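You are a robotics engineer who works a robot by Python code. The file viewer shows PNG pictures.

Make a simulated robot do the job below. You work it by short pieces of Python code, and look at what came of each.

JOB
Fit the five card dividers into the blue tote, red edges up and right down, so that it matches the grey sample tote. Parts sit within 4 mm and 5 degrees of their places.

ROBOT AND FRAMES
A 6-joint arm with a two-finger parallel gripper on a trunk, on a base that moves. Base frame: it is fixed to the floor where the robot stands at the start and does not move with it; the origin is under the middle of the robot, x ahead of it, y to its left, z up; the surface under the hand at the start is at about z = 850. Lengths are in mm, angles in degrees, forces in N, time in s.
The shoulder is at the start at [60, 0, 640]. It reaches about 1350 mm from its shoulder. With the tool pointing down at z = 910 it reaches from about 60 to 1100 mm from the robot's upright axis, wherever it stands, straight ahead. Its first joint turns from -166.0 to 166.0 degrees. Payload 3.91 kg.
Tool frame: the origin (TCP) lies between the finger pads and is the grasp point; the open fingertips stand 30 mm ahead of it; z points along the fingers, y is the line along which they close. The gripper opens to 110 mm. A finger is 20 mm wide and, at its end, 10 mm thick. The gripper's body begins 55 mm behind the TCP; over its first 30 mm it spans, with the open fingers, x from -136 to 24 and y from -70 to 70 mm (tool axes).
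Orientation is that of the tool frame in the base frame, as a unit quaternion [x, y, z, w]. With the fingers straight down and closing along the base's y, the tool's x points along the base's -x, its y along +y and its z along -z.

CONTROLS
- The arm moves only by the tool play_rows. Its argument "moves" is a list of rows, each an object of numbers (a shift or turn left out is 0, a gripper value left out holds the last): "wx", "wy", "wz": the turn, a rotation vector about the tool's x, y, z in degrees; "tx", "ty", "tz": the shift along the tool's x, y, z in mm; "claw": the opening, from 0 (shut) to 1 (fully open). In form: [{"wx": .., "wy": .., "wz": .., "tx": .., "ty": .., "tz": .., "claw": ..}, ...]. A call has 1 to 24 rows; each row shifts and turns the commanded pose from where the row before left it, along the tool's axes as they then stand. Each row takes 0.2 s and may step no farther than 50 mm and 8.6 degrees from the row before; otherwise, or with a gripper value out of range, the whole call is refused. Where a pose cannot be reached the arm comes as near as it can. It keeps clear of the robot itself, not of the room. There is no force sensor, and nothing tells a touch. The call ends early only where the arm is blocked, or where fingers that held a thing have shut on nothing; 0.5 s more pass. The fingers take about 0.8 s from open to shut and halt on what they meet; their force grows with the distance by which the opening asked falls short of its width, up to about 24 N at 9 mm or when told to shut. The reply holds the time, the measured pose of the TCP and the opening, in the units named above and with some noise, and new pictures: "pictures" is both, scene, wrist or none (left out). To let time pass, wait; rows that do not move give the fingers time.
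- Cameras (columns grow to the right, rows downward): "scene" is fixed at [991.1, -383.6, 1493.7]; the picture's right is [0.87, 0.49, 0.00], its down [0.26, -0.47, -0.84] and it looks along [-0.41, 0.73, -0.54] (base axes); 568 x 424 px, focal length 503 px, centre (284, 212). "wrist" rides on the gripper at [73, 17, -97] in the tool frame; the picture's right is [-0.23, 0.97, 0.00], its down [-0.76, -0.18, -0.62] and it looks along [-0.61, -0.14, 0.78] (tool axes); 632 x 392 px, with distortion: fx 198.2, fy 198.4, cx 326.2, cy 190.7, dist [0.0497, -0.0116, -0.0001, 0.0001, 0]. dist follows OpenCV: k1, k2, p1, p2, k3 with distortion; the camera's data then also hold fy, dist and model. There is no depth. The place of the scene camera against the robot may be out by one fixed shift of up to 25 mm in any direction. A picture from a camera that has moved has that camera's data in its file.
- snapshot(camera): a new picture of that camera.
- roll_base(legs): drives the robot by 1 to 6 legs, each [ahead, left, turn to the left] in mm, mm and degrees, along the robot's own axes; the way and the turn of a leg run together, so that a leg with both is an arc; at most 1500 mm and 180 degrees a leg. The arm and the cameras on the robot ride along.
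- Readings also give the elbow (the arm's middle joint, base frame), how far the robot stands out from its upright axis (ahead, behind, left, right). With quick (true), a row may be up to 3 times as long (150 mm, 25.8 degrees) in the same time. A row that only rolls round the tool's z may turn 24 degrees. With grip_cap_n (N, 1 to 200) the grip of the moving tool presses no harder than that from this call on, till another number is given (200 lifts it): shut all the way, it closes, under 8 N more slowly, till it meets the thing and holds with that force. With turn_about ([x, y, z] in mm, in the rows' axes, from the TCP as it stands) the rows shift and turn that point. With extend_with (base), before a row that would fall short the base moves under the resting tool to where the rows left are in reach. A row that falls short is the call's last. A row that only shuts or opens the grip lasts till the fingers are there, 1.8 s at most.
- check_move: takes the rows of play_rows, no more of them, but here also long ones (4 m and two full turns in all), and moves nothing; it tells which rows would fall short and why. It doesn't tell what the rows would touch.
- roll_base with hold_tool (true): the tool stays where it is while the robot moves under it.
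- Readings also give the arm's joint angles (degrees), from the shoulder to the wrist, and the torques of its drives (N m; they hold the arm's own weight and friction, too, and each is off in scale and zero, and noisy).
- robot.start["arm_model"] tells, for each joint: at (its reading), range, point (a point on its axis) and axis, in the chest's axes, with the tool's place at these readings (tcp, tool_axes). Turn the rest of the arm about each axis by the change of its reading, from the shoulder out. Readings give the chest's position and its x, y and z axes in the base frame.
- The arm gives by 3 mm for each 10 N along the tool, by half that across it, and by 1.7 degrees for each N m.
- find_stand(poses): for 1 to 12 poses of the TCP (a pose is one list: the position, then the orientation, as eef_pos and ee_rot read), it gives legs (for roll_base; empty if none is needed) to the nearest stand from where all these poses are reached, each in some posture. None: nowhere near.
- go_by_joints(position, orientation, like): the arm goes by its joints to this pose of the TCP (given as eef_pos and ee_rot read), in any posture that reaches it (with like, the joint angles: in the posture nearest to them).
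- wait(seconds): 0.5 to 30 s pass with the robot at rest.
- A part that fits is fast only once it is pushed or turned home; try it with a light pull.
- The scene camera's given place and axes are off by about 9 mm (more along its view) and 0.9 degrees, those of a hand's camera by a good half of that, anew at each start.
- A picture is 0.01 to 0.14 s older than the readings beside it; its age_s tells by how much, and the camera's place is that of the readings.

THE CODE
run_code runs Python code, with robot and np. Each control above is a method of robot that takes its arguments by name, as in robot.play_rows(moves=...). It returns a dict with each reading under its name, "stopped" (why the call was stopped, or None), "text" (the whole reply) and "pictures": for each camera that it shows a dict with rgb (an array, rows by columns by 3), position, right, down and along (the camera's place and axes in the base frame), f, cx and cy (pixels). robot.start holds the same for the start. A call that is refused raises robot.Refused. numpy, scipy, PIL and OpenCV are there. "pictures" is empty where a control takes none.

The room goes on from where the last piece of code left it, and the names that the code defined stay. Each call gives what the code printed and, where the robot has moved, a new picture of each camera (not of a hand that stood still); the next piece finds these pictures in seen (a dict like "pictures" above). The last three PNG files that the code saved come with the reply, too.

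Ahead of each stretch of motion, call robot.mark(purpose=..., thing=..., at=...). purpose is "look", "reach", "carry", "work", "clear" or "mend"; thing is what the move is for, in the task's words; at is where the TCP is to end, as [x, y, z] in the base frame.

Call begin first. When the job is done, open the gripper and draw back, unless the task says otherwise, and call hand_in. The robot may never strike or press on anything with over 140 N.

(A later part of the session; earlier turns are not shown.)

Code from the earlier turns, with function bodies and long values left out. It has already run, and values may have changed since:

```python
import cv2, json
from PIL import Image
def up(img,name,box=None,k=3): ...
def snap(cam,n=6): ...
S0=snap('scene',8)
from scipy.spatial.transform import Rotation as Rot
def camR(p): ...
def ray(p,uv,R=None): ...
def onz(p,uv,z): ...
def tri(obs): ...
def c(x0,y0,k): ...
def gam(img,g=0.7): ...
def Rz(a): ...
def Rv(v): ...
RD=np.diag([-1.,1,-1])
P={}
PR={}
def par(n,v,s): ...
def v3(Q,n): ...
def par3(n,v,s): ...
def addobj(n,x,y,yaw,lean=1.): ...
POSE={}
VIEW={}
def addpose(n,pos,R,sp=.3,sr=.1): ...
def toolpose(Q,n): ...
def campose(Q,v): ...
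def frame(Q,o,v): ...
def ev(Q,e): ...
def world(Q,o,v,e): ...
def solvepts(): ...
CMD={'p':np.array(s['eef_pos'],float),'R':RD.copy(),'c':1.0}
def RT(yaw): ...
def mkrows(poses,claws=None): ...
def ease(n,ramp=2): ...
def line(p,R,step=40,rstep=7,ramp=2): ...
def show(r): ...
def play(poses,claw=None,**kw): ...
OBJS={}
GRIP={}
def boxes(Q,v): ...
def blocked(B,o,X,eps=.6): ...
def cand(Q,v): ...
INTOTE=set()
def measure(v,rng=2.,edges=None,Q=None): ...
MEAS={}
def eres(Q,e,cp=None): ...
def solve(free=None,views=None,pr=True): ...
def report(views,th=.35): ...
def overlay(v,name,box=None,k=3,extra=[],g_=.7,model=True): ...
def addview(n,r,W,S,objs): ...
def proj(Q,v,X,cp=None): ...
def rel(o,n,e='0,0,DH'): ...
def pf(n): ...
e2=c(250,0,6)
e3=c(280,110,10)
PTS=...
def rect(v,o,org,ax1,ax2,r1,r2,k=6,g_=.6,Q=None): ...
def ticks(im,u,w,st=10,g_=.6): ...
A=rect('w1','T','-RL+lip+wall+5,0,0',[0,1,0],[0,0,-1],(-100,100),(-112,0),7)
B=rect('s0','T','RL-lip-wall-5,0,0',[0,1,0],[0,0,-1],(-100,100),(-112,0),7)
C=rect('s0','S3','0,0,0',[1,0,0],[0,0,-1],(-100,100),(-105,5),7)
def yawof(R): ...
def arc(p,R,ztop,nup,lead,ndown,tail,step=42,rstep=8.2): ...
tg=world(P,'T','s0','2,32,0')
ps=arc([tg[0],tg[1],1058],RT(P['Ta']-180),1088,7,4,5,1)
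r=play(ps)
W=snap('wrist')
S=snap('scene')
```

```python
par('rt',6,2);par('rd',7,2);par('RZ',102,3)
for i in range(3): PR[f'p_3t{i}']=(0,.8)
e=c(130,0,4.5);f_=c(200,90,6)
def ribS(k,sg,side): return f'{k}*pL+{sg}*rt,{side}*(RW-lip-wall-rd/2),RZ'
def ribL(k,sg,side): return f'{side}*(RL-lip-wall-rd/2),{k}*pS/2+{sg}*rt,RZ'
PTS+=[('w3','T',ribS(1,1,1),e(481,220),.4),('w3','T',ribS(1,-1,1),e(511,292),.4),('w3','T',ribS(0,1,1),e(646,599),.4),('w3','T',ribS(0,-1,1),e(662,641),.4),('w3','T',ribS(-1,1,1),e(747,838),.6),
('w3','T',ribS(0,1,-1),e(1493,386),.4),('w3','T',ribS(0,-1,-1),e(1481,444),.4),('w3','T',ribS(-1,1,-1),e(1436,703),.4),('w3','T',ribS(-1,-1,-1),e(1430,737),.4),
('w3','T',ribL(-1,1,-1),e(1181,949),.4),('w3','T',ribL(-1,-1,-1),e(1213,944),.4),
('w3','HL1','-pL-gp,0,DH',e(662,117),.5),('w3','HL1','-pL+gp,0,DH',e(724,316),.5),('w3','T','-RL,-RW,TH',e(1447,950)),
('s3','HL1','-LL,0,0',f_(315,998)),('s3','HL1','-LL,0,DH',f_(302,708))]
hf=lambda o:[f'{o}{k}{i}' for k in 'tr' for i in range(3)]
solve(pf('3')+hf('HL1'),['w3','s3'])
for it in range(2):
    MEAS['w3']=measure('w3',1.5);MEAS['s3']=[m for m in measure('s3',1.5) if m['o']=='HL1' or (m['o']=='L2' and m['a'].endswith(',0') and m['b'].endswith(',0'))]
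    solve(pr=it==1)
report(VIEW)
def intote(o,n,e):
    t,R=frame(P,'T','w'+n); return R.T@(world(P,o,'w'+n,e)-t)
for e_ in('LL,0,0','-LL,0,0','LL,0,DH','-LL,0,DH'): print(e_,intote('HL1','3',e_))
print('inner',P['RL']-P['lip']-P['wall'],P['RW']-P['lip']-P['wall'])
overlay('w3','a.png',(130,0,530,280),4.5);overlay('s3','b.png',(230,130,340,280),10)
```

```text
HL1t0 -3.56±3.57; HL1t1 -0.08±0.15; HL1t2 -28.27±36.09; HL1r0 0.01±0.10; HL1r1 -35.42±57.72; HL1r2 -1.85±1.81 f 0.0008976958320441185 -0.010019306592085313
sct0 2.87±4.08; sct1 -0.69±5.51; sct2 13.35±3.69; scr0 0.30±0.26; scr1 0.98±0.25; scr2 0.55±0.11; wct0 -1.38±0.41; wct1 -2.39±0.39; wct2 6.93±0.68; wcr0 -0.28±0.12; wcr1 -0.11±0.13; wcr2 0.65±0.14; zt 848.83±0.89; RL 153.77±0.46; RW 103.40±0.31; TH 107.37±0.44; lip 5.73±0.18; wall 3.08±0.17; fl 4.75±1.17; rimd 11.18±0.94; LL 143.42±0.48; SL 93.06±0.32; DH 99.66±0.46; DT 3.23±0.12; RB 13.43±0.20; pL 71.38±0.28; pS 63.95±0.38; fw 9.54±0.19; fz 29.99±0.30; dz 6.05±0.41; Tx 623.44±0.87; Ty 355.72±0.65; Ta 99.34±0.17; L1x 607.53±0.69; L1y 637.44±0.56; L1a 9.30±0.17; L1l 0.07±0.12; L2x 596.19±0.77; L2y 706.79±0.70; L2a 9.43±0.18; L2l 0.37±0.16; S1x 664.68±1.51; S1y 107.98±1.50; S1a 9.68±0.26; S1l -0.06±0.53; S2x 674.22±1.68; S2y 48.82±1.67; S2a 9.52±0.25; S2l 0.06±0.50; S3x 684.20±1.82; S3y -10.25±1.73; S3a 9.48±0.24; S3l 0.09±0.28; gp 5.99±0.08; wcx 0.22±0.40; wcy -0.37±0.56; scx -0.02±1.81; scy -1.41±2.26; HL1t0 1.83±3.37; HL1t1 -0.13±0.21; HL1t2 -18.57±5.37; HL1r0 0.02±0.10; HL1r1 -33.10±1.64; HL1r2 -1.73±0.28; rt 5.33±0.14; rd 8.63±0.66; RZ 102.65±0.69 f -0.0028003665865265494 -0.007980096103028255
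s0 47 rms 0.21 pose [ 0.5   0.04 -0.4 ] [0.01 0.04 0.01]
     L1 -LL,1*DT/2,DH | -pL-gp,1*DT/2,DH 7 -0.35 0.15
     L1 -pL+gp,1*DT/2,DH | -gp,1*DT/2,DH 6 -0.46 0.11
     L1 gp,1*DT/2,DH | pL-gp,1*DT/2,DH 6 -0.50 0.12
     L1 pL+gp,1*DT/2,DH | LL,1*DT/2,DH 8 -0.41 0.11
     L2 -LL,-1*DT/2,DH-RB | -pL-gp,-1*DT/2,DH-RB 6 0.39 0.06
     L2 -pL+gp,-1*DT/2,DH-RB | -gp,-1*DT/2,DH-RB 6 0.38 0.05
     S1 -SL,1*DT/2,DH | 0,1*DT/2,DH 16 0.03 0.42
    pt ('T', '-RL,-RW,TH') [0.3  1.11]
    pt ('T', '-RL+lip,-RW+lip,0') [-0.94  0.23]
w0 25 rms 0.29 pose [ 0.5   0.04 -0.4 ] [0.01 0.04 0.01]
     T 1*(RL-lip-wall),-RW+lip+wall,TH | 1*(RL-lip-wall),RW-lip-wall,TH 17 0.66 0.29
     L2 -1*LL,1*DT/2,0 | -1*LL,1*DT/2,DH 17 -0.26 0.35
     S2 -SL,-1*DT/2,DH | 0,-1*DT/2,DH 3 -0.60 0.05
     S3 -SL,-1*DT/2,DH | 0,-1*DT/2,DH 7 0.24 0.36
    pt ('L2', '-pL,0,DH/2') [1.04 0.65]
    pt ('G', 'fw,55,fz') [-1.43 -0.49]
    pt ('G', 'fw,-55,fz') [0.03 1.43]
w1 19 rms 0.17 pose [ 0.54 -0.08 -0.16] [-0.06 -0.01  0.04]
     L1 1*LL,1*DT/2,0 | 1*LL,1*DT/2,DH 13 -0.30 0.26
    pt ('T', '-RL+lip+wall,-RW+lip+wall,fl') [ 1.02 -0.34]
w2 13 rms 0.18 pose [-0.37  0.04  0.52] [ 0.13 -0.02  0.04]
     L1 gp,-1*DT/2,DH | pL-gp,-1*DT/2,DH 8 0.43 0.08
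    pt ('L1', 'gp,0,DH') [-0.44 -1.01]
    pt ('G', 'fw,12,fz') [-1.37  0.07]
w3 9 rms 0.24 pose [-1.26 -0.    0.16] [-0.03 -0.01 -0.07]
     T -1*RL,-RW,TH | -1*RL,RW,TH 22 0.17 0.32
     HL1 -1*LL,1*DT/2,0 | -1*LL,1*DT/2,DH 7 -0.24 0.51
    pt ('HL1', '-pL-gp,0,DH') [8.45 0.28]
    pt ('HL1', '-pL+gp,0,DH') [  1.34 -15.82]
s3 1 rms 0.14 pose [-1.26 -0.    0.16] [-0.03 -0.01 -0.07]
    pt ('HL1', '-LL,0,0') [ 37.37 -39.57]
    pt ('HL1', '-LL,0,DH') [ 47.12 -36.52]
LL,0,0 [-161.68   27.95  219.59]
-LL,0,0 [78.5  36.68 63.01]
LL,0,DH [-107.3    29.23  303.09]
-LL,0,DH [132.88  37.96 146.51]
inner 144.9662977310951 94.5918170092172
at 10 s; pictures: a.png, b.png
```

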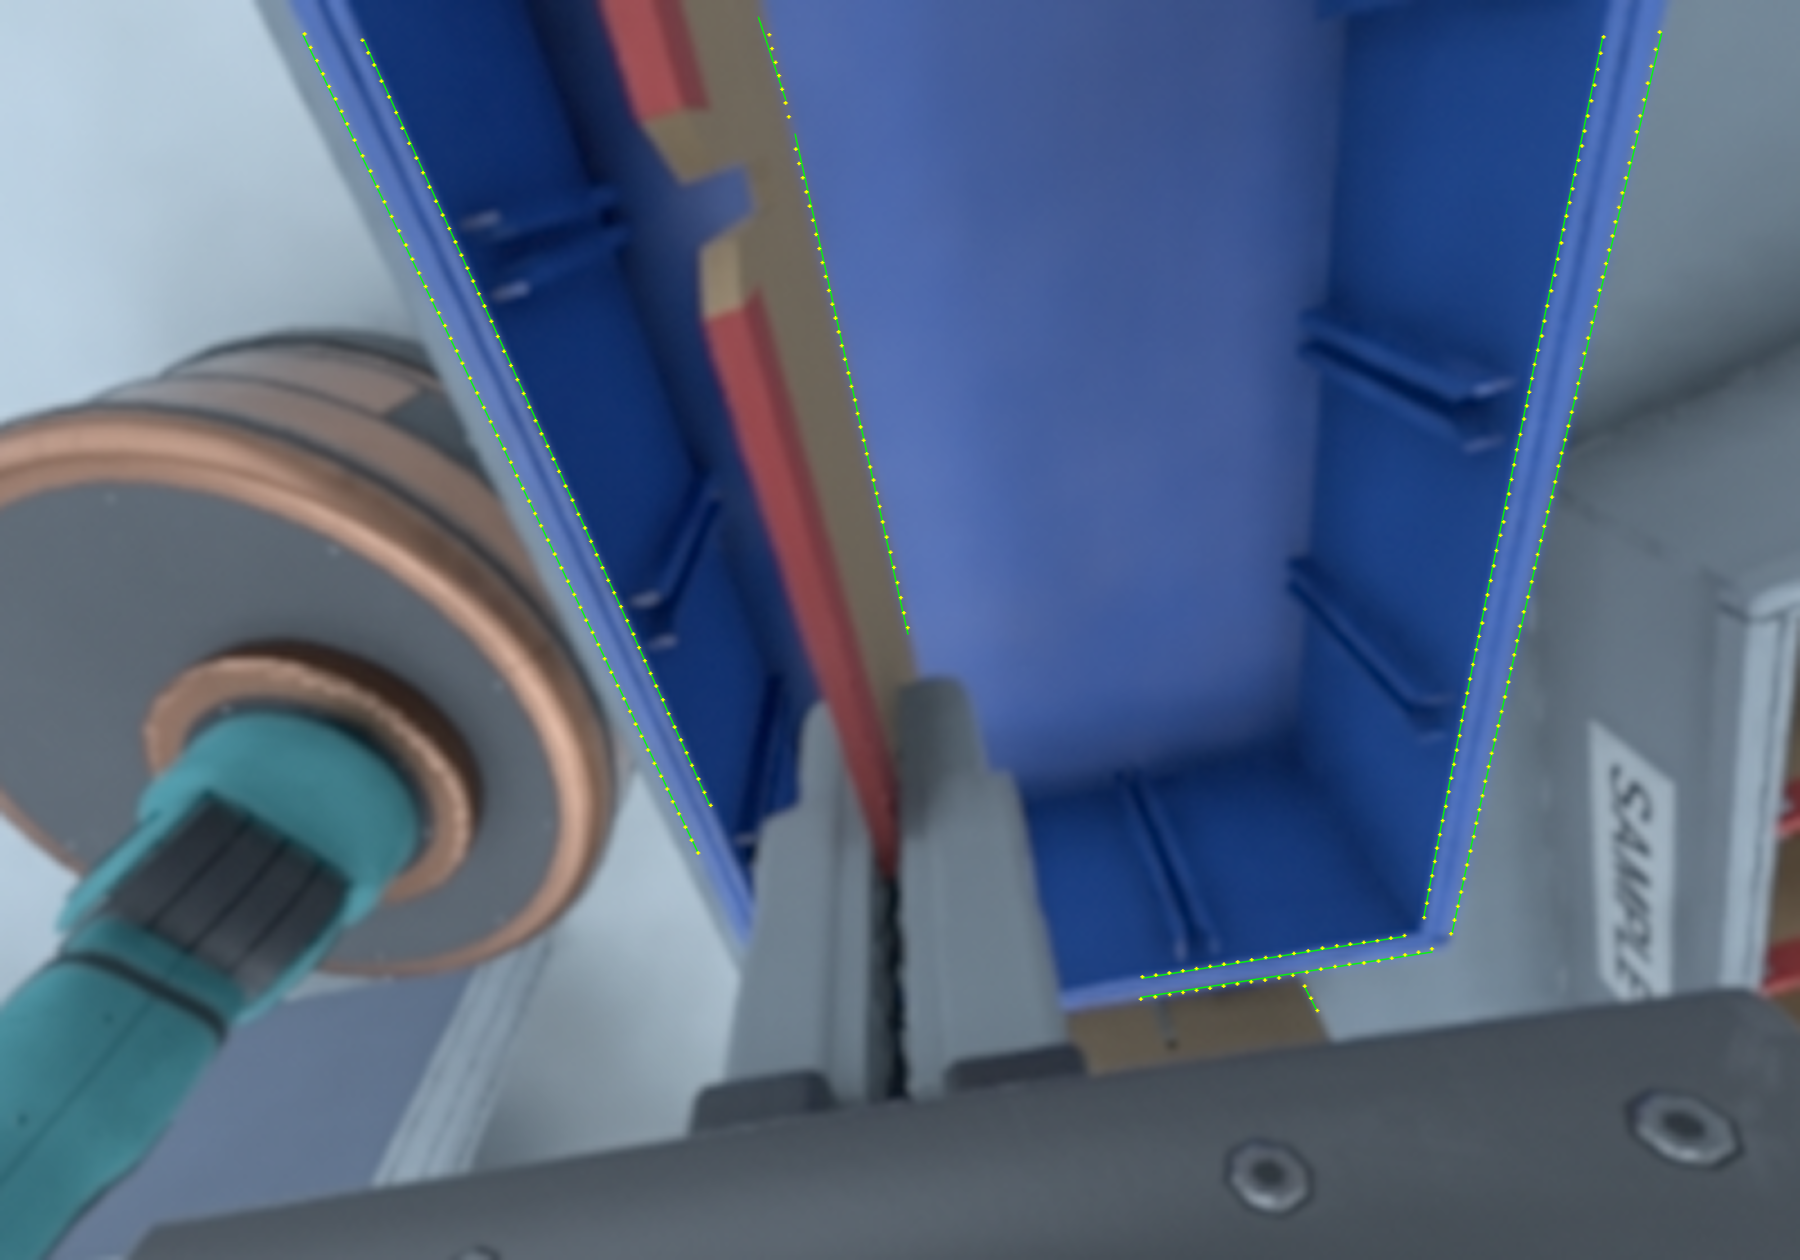

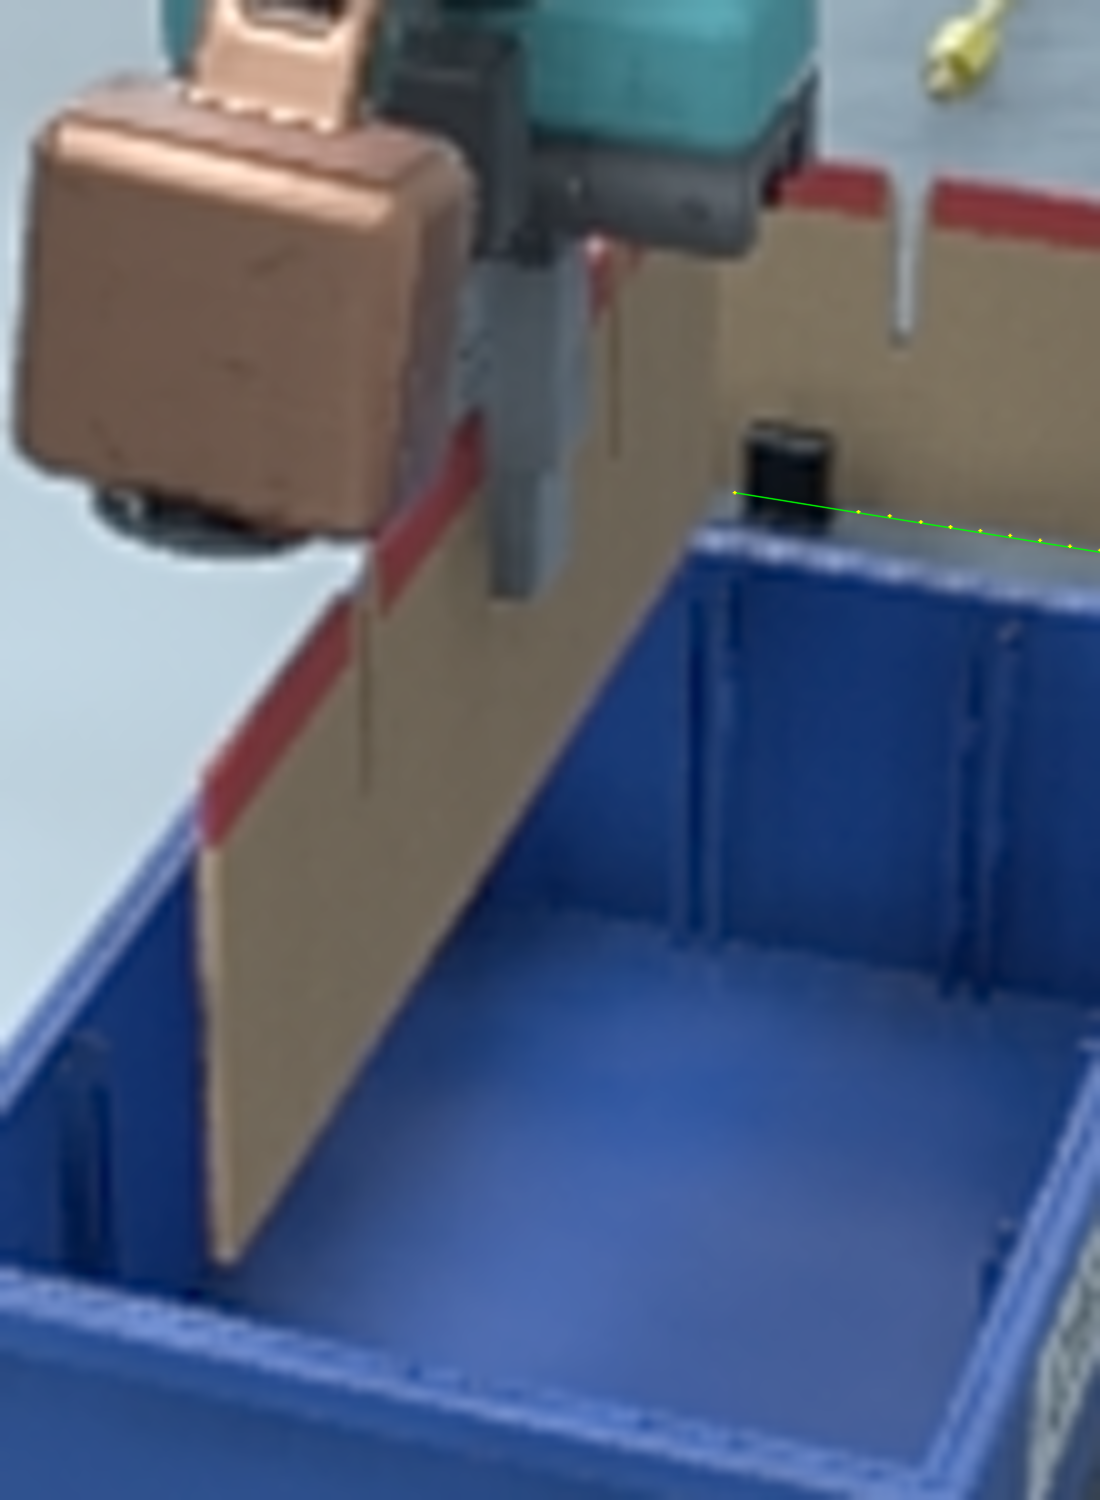

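```python
PTS[-2:]=[('s3','HL1','LL,0,0',f_(315,998)),('s3','HL1','LL,0,DH',f_(302,708))]
par('fo',0.3,.5);PR['fz']=(29.7,.4);PR['fw']=(9.7,.4)
for i,p in enumerate(PTS):
    if p[1]=='G' and p[0][0]=='w':
        x,y,z=p[2].split(','); PTS[i]=(p[0],p[1],f'{x},{y}{"+" if float(y)>0 else "-"}fo,{z}',p[3],.9)
for n in hf('HL1'): P[n]=PR[n][0]
MEAS['w3']=[];MEAS['s3']=[]
solve(pf('3')+hf('HL1'),['w3','s3'])
for it in range(2):
    MEAS['w3']=measure('w3',1.5);MEAS['s3']=[m for m in measure('s3',1.5) if m['o']=='HL1' or (m['o']=='L2' and m['a'].endswith(',0') and m['b'].endswith(',0'))]
    solve(pr=it==1)
report(['w0','w1','w2','w3','s3'])
for e_ in('LL,0,0','-LL,0,0','LL,0,DH','-LL,0,DH'): print(e_,intote('HL1','3',e_))
print('inner',P['RL']-P['lip']-P['wall'],P['RW']-P['lip']-P['wall'])
overlay('w3','a.png',(130,0,530,280),4.5);overlay('s3','b.png',(230,130,340,280),10,extra=[('T','RL-lip-wall-rd,32,0','RL-lip-wall-rd,32,125')])
```

```text
HL1t0 -1.74±0.11; HL1t1 0.01±0.09; HL1t2 -7.77±0.65; HL1r0 0.01±0.10; HL1r1 -0.10±0.39; HL1r2 0.04±0.10 f -0.0028003665865265494 -0.007980096103028255
sct0 3.83±3.81; sct1 1.96±5.51; sct2 13.04±3.77; scr0 0.26±0.25; scr1 0.92±0.24; scr2 0.47±0.09; wct0 -0.95±0.48; wct1 -2.59±0.29; wct2 5.90±0.81; wcr0 -0.30±0.12; wcr1 0.01±0.11; wcr2 0.56±0.11; zt 849.19±0.91; RL 153.91±0.48; RW 103.57±0.33; TH 107.51±0.45; lip 5.79±0.18; wall 3.02±0.17; fl 4.69±1.16; rimd 11.11±0.95; LL 143.66±0.49; SL 93.08±0.33; DH 99.79±0.45; DT 3.28±0.11; RB 13.39±0.19; pL 71.56±0.29; pS 63.97±0.38; fw 9.55±0.22; fz 29.68±0.39; dz 6.09±0.41; Tx 623.75±0.81; Ty 355.84±0.67; Ta 99.45±0.14; L1x 607.25±0.69; L1y 637.75±0.58; L1a 9.44±0.14; L1l 0.08±0.12; L2x 595.75±0.73; L2y 707.21±0.72; L2a 9.59±0.15; L2l 0.38±0.15; S1x 665.50±1.30; S1y 108.08±1.52; S1a 9.83±0.24; S1l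 -0.07±0.53; S2x 675.16±1.44; S2y 48.98±1.69; S2a 9.67±0.23; S2l 0.06±0.50; S3x 685.26±1.54; S3y -10.03±1.76; S3a 9.62±0.22; S3l 0.08±0.28; gp 5.99±0.07; wcx 0.21±0.38; wcy -0.17±0.57; scx 0.42±1.86; scy -1.24±2.16; HL1t0 -1.52±0.41; HL1t1 -0.09±0.13; HL1t2 -8.55±0.83; HL1r0 0.08±0.10; HL1r1 0.20±0.37; HL1r2 -0.02±0.09; rt 5.35±0.14; rd 8.52±0.65; RZ 102.63±0.69; fo 0.45±0.25 f -0.005838458866132684 -0.007357629790197995
w0 25 rms 0.28 pose [ 0.67 -0.41 -0.34] [-0.    0.03  0.01]
     T 1*(RL-lip-wall),-RW+lip+wall,TH | 1*(RL-lip-wall),RW-lip-wall,TH 17 0.66 0.30
     L2 -1*LL,1*DT/2,0 | -1*LL,1*DT/2,DH 17 -0.27 0.34
     S2 -SL,-1*DT/2,DH | 0,-1*DT/2,DH 3 -0.61 0.05
     S3 -SL,-1*DT/2,DH | 0,-1*DT/2,DH 7 0.22 0.36
    pt ('L2', '-pL,0,DH/2') [1.05 0.64]
    pt ('G', 'fw,55+fo,fz') [-1.09 -0.31]
    pt ('G', 'fw,-55-fo,fz') [-0.23  1.4 ]
w1 19 rms 0.17 pose [ 0.44  0.16 -0.11] [-0.06 -0.01  0.03]
     L1 1*LL,1*DT/2,0 | 1*LL,1*DT/2,DH 13 -0.30 0.25
    pt ('T', '-RL+lip+wall,-RW+lip+wall,fl') [ 0.98 -0.35]
w2 13 rms 0.18 pose [-0.46  0.34  0.33] [ 0.11 -0.03  0.03]
     L1 gp,-1*DT/2,DH | pL-gp,-1*DT/2,DH 8 0.44 0.08
    pt ('L1', 'gp,0,DH') [-0.42 -1.02]
w3 10 rms 0.21 pose [-1.02 -0.14  0.18] [-0.01  0.01 -0.12]
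s3 5 rms 0.16 pose [-1.02 -0.14  0.18] [-0.01  0.01 -0.12]
LL,0,0 [-143.83   33.02  118.04]
-LL,0,0 [143.49  33.5  119.27]
LL,0,DH [-144.26   33.13  217.82]
-LL,0,DH [143.06  33.61 219.06]
inner 145.09662836854704 94.75767843125904
at 10 s; pictures: a.png, b.png
```

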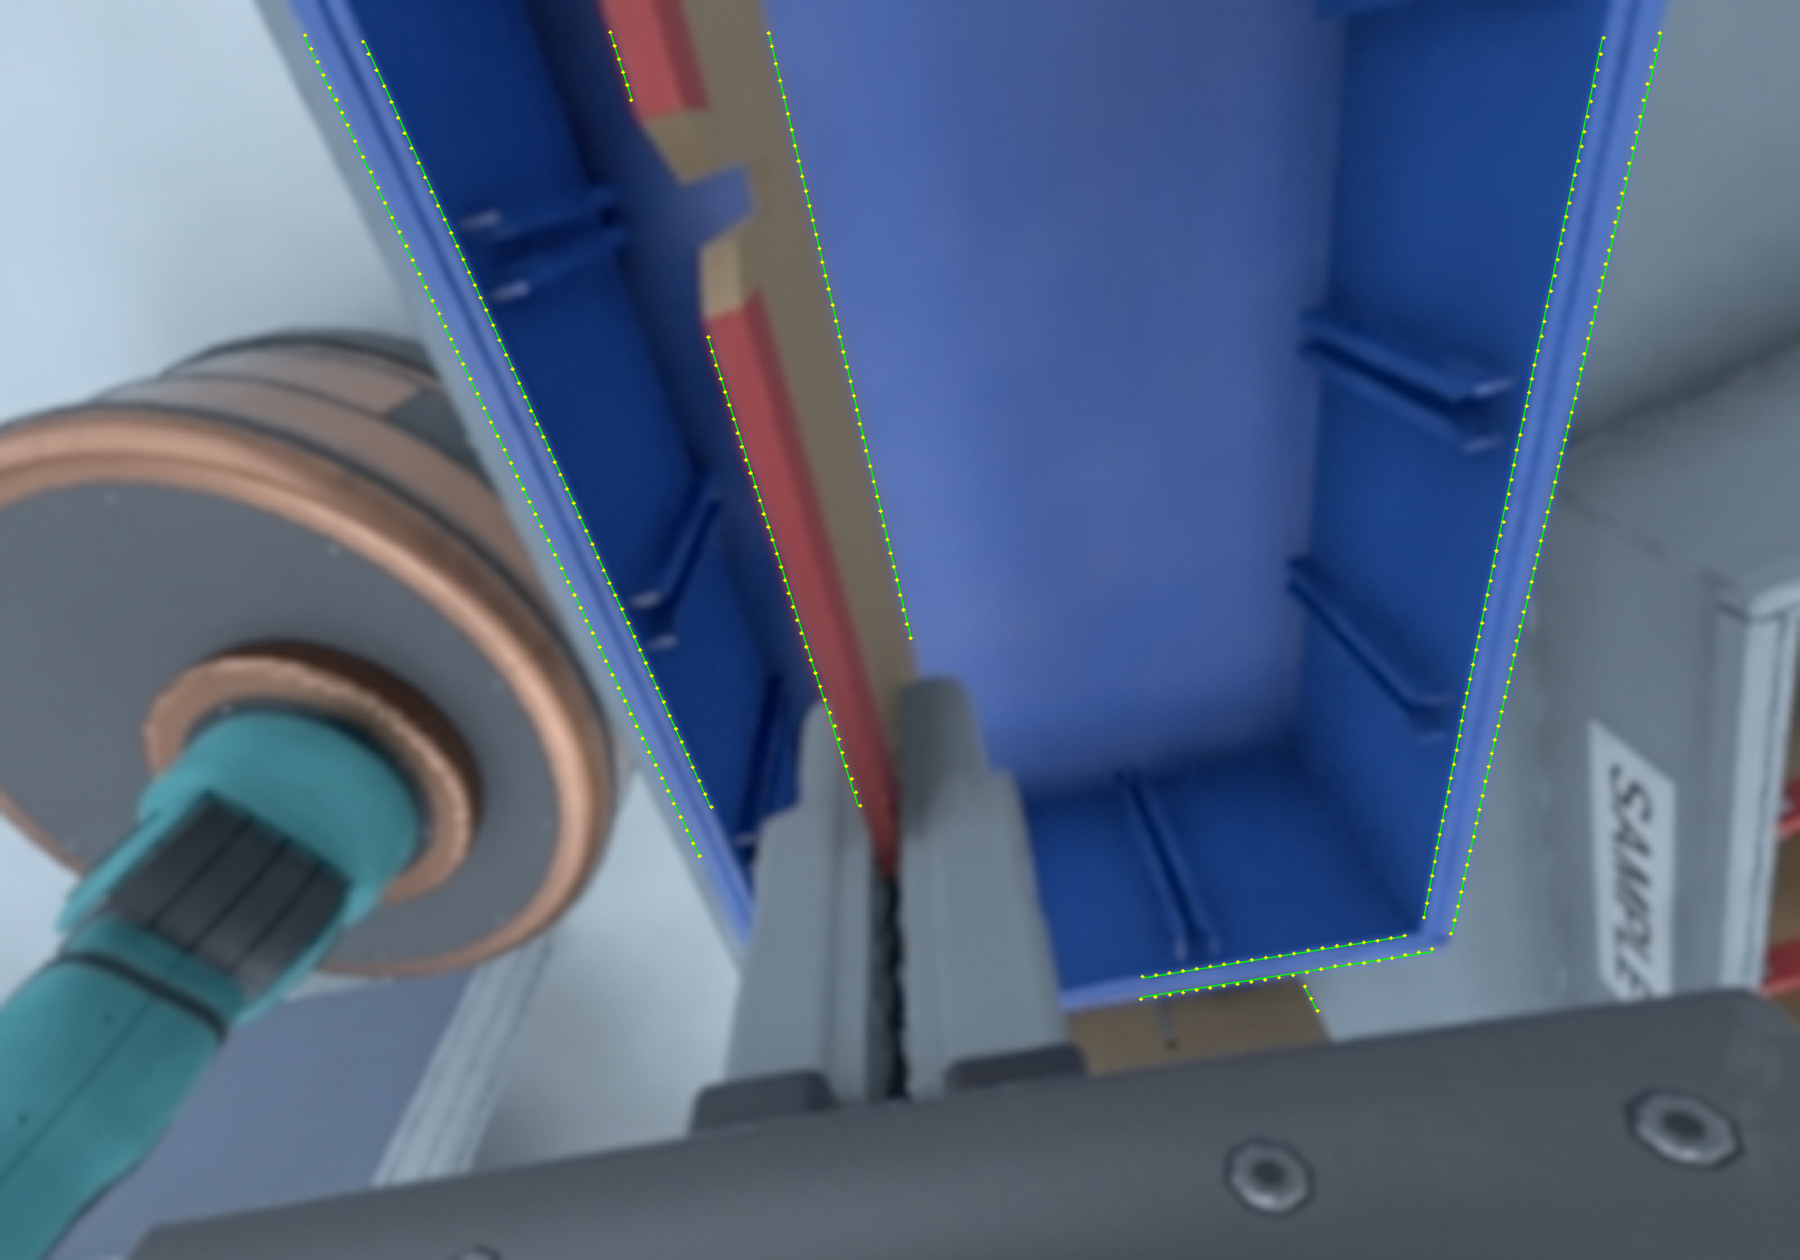

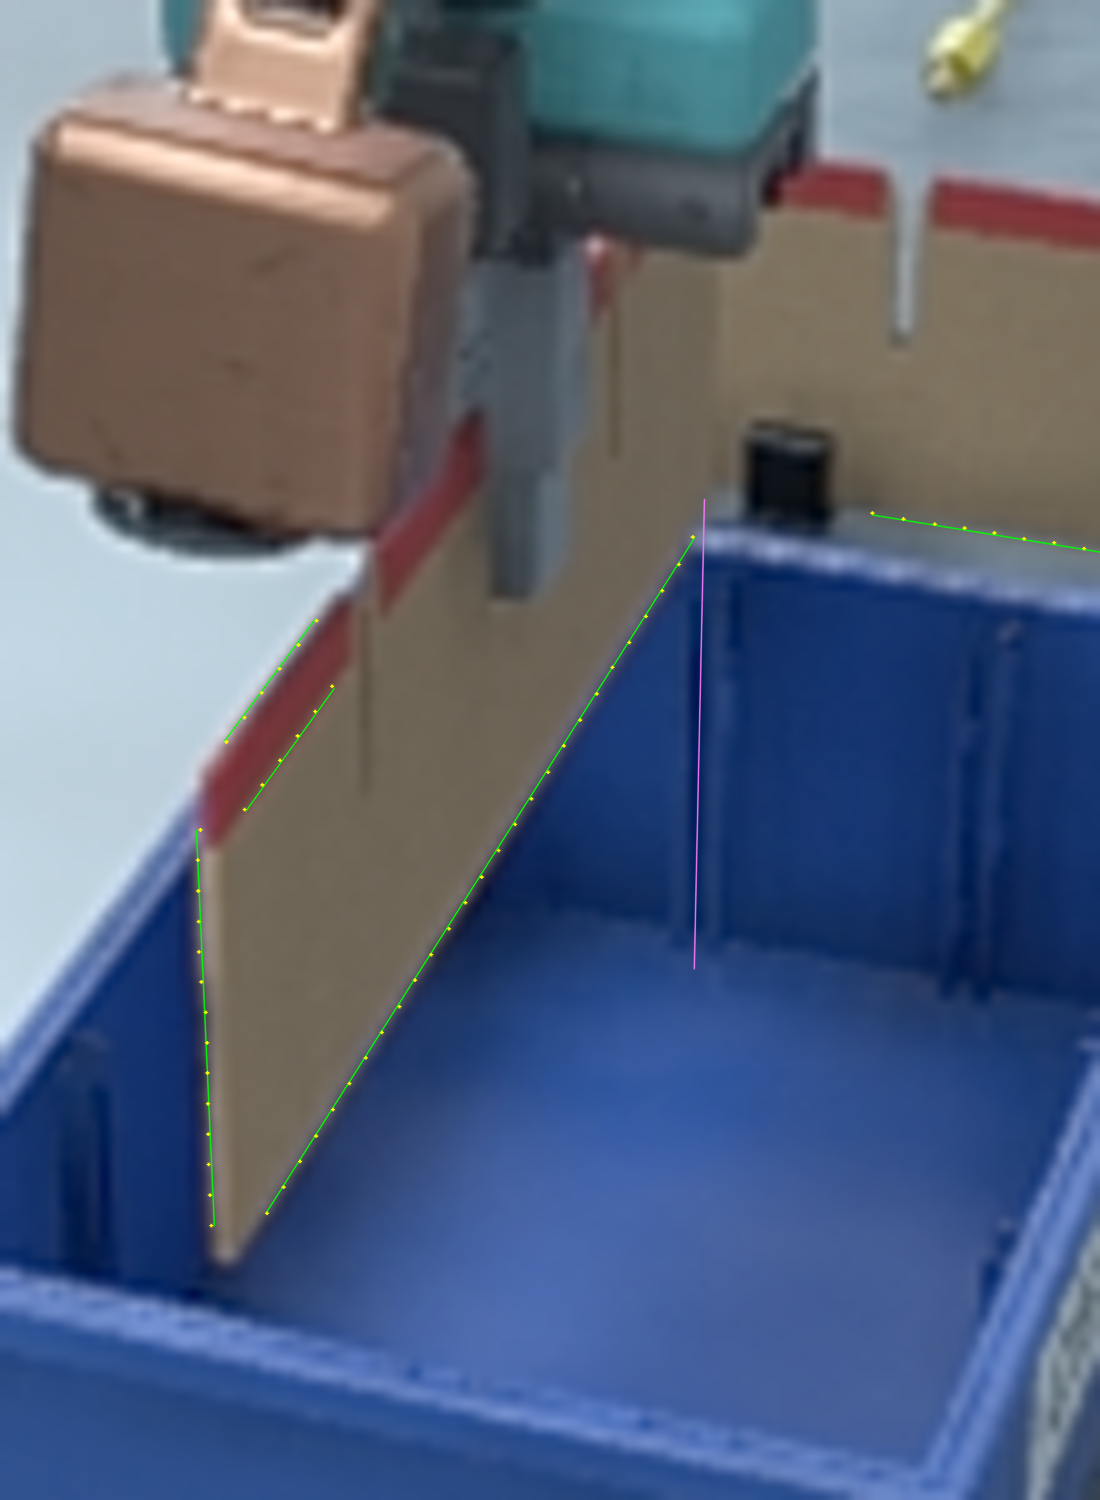

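```python
def tshift(dx,dy,dz): return CMD['p']+Rz(P['Ta'])@np.array([dx,dy,dz])
r=play(line(tshift(.3,-1.2,-6),Rz(-.1)@CMD['R'],step=6)+[(tshift(.3,-1.2,-z),Rz(-.1)@CMD['R']) for z in(12,18,24,29,32)])
def toteshift(S):
    VIEW['s0b']=S;OBJS['s0b']=OBJS[LASTV];POSE['0b']=POSE[LASTV[1:]];GRIP['0b']=GRIP[LASTV[1:]]
    Q=dict(P);Q.update({k:0 for k in pf('0b')})
    ms=[m for m in measure('s0b',2,Q=Q) if m['o']=='T']
    VIEW['s0b']=S0; m0={(m['a'],m['b']):m for m in measure('s0b',2,Q=Q) if m['o']=='T'}
    print('tote edge shifts px',np.array([eres(Q,m).mean()-eres(Q,m0[m['a'],m['b']]).mean() for m in ms if (m['a'],m['b']) in m0]))
    del VIEW['s0b']
def track(A,B,uv,h=7,sr=14):
    x,y=int(uv[0]),int(uv[1]);f=lambda I:(lambda J:((J[...,0]-J[...,1])/(J.sum(2)+30)).clip(0.03,1).astype(np.float32))(I['avg'])
    a_=f(A);b_=f(B);y0=max(0,y-h-sr)
    m=cv2.matchTemplate(b_[y0:y+h+sr+1,x-h-sr:x+h+sr+1],a_[y-h:y+h+1,x-h:x+h+1],cv2.TM_CCOEFF_NORMED)
    j,i=np.unravel_index(m[1:-1,1:-1].argmax(),m[1:-1,1:-1].shape);j+=1;i+=1
    sp=lambda l,c_,r_:.5*(l-r_)/(l-2*c_+r_)
    return np.array(uv)+[i-sr+sp(*m[j,i-1:i+2]),j+y0-(y-h)+sp(*m[j-1:j+2,i])]
def check(n,r,objs,H=None,ref=None,rng=3):
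    global LASTV
    W=snap('wrist');S=snap('scene',3);addview(n,r,W,S,objs);LASTV='s'+n
    for i in range(3): PR[f'p_{n}t{i}']=(0,1.)
    if H and ref:
        for p in [p for p in PTS if p[0]==ref and p[1][0]=='H']:
            uv=track(VIEW[ref],W,p[3]);print('track',uv-p[3]);PTS.append(('w'+n,H,p[2],tuple(uv),.5))
    fr_=pf(n)+(hf(H) if H else [])
    for g_ in(rng,1.5):
        MEAS['w'+n]=measure('w'+n,g_);MEAS['s'+n]=[m for m in measure('s'+n,min(g_,2)) if m['o']==H]
        solve(fr_,['w'+n,'s'+n],pr=g_==1.5)
    report(['w'+n,'s'+n]);toteshift(S)
    if H:
        L='LL' if 'L' in H else 'SL'
        print(*[intote(H,n,e_) for e_ in(f'{L},0,0',f'-{L},0,0',f'{L},0,DH',f'-{L},0,DH')])
    print('tool-cmd',toolpose(P,n)[0]-CMD['p'])
    overlay('w'+n,'a.png',(60,0,600,290),3.2);overlay('s'+n,'b.png',(200,110,400,335),5)
def newH(H,old):
    par3(H+'t',v3(P,old+'t'),[3,.1,3]);par3(H+'r',v3(P,old+'r'),[.1,.7,.1])
newH('HL1b','HL1')
check('4',r,['T','HL1b','L2','S1','S2','S3'],'HL1b','w3')
```

```text
t 11.7 pos [592.2, 351.8, 1027.7] err [-0.4  -1.42  1.7 ] roterr [ 0.   0.  -0.1] grip 2.6 stopped None
   q [0.648, 0.762, 0.0, 0.0] j [-33.6, 3.8, 0.0, 90.3, 0.0, 85.7, 114.4] tau [2.4, -28.3, -0.05, -21.49, -0.37, 0.34, -0.34]
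pose cam [ 2.22 -1.83  0.21] [-0.09 -0.08 -0.21]  read [-0.4  -1.42  1.7 ] [ 0.   0.  -0.1] off [ 72.18  16.91 -96.51]
track [-0.01  0.07]
track [-0.21  0.06]
HL1bt0 -1.56±0.11; HL1bt1 -0.09±0.09; HL1bt2 -9.04±0.46; HL1br0 0.13±0.07; HL1br1 -0.10±0.35; HL1br2 -0.12±0.09 f -0.005838458866132684 -0.007357629790197995
w4 7 rms 0.28 pose [-0.95  0.16  0.75] [ 0.17 -0.01 -0.02]
     T -RL,1*RW,TH | RL,1*RW,TH 57 -0.18 0.37
s4 4 rms 0.17 pose [-0.95  0.16  0.75] [ 0.17 -0.01 -0.02]
tote edge shifts px [ 0.   -0.05 -0.03  0.01  0.01  0.02]
[-144.09   32.06   87.72] [143.24  31.24  87.83] [-144.13   31.95  187.51] [143.2   31.13 187.62]
tool-cmd [-0.04 -1.47  1.71]
at 12 s; pictures: scene, wrist, a.png, b.png
```

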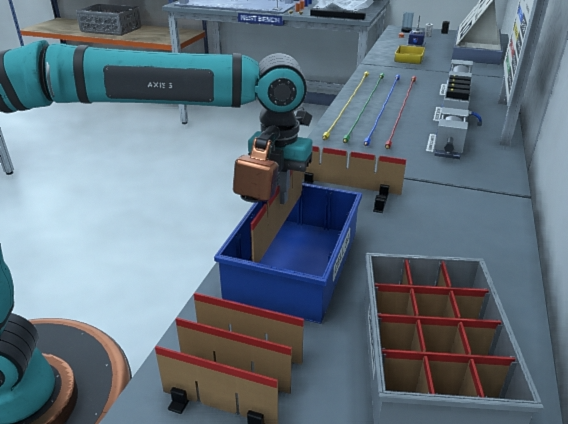

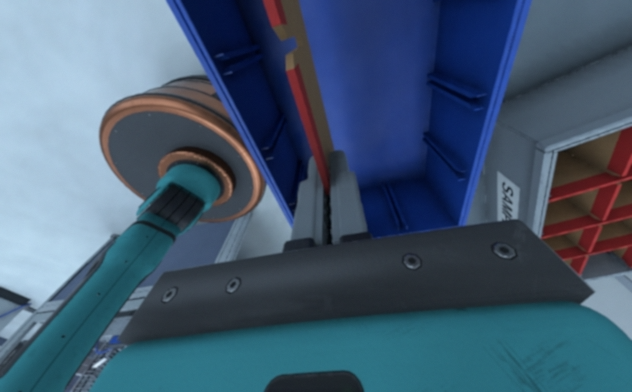

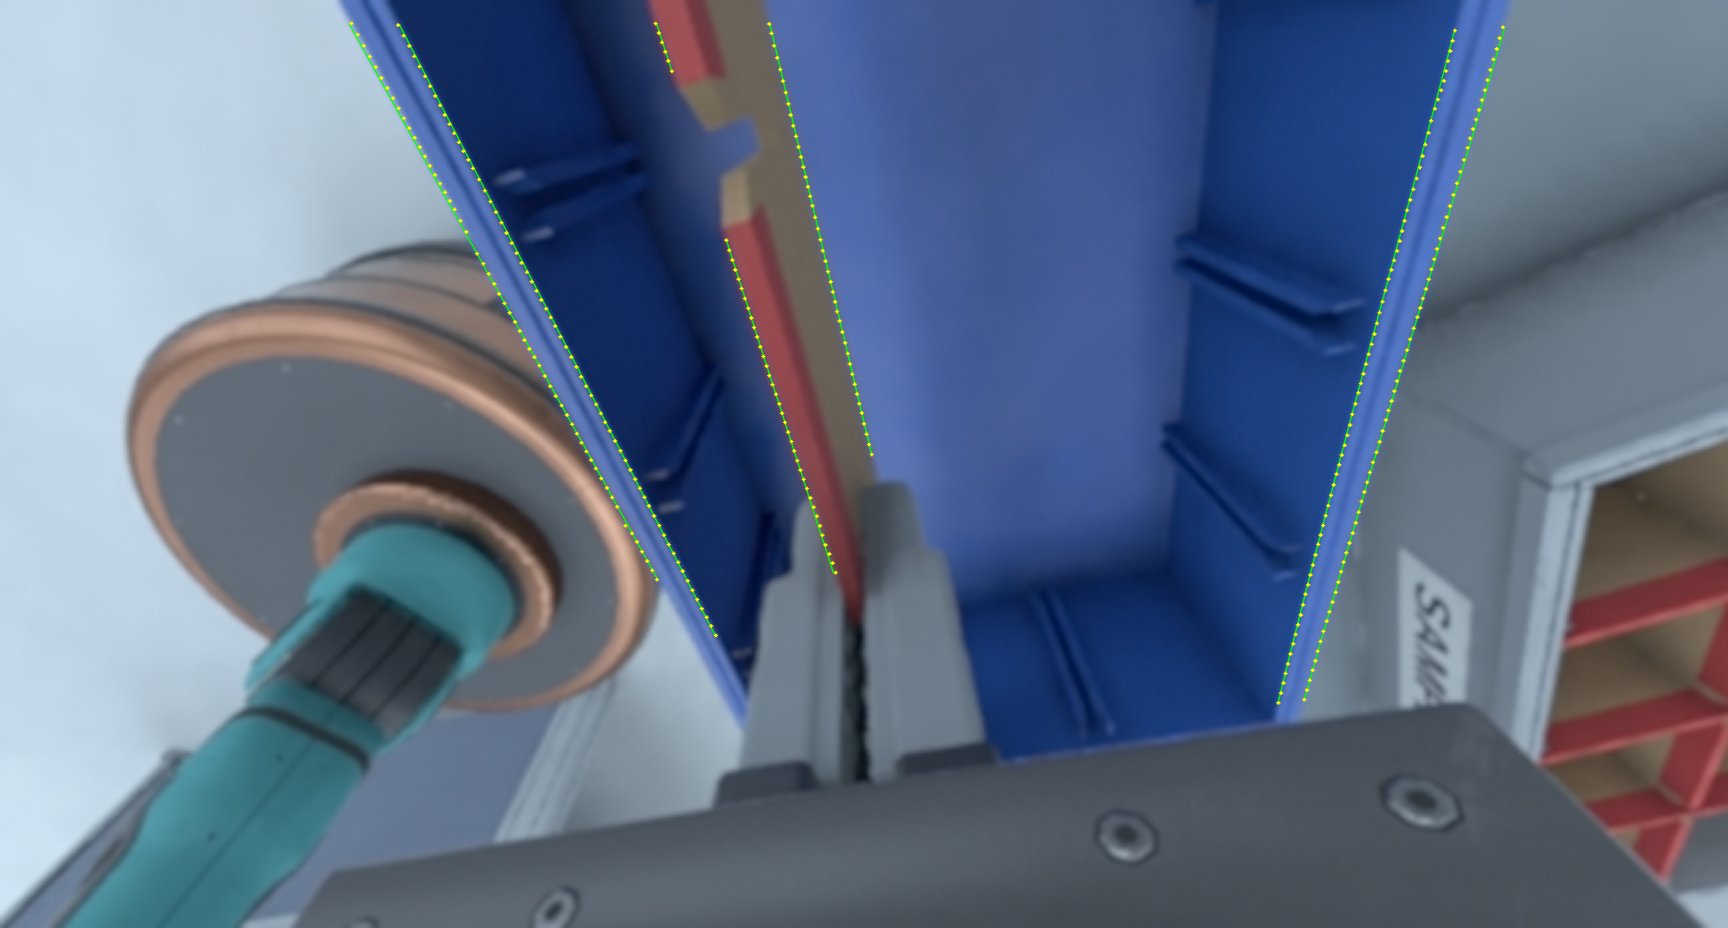

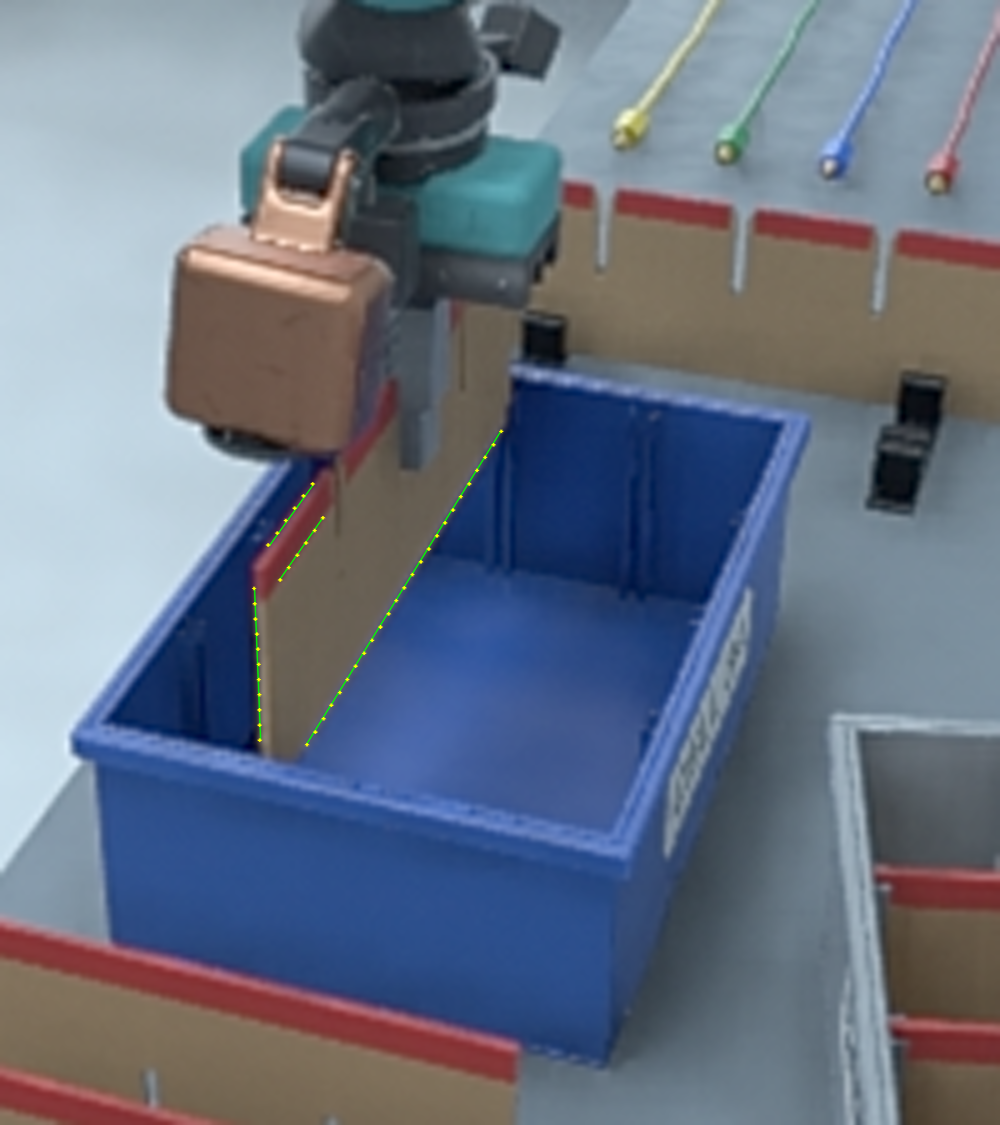

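```python
tg=tshift(.3,.2,-86)
robot.mark(purpose='work',thing='first long card divider',at=[float(x) for x in tg])
r=play(line(tg,Rz(.05)@CMD['R'],step=13,ramp=3))
newH('HL1c','HL1');INTOTE.add('HL1c')
check('5',r,['T','HL1c','L2','S1','S2','S3'],'HL1c','w3')
```

```text
t 14.2 pos [591.5, 351.4, 943.8] err [-0.85 -2.09  3.8 ] roterr [ 0.03 -0.32 -0.15] grip 2.6 stopped None
   q [0.648, 0.762, 0.002, 0.002] j [-33.6, 4.2, 0.0, 98.6, -0.1, 76.8, 114.4] tau [1.5, -24.49, 0.36, -17.35, -0.02, 0.53, -0.37]
pose cam [ 3.02 -3.7   3.  ] [-0.09 -0.3  -0.19]  read [-0.85 -2.09  3.8 ] [ 0.03 -0.32 -0.15] off [ 70.79  17.96 -97.18]
track [0.13 0.09]
track [-0.14 -0.01]
HL1ct0 -1.69±0.12; HL1ct1 -0.05±0.10; HL1ct2 -10.42±0.57; HL1cr0 0.09±0.10; HL1cr1 -0.88±0.44; HL1cr2 -0.06±0.10 f -0.005838458866132684 -0.007357629790197995
w5 5 rms 0.20 pose [ 0.36  0.09 -0.15] [ 0.12 -0.12 -0.05]
     HL1c -LL,-1*DT/2,DH | -pL-gp,-1*DT/2,DH 6 -0.41 0.08
     HL1c -pL+gp,-1*DT/2,DH | -gp,-1*DT/2,DH 36 0.29 0.23
s5 2 rms 0.23 pose [ 0.36  0.09 -0.15] [ 0.12 -0.12 -0.05]
tote edge shifts px [ 0.   -0.07 -0.06 -0.02 -0.14 -0.07]
[-146.86   30.5     6.91] [140.43  29.35   2.55] [-145.34   31.09  106.69] [141.95  29.94 102.33]
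tool-cmd [ 1.44 -2.8   3.25]
at 14 s; pictures: scene, wrist, a.png, b.png
```

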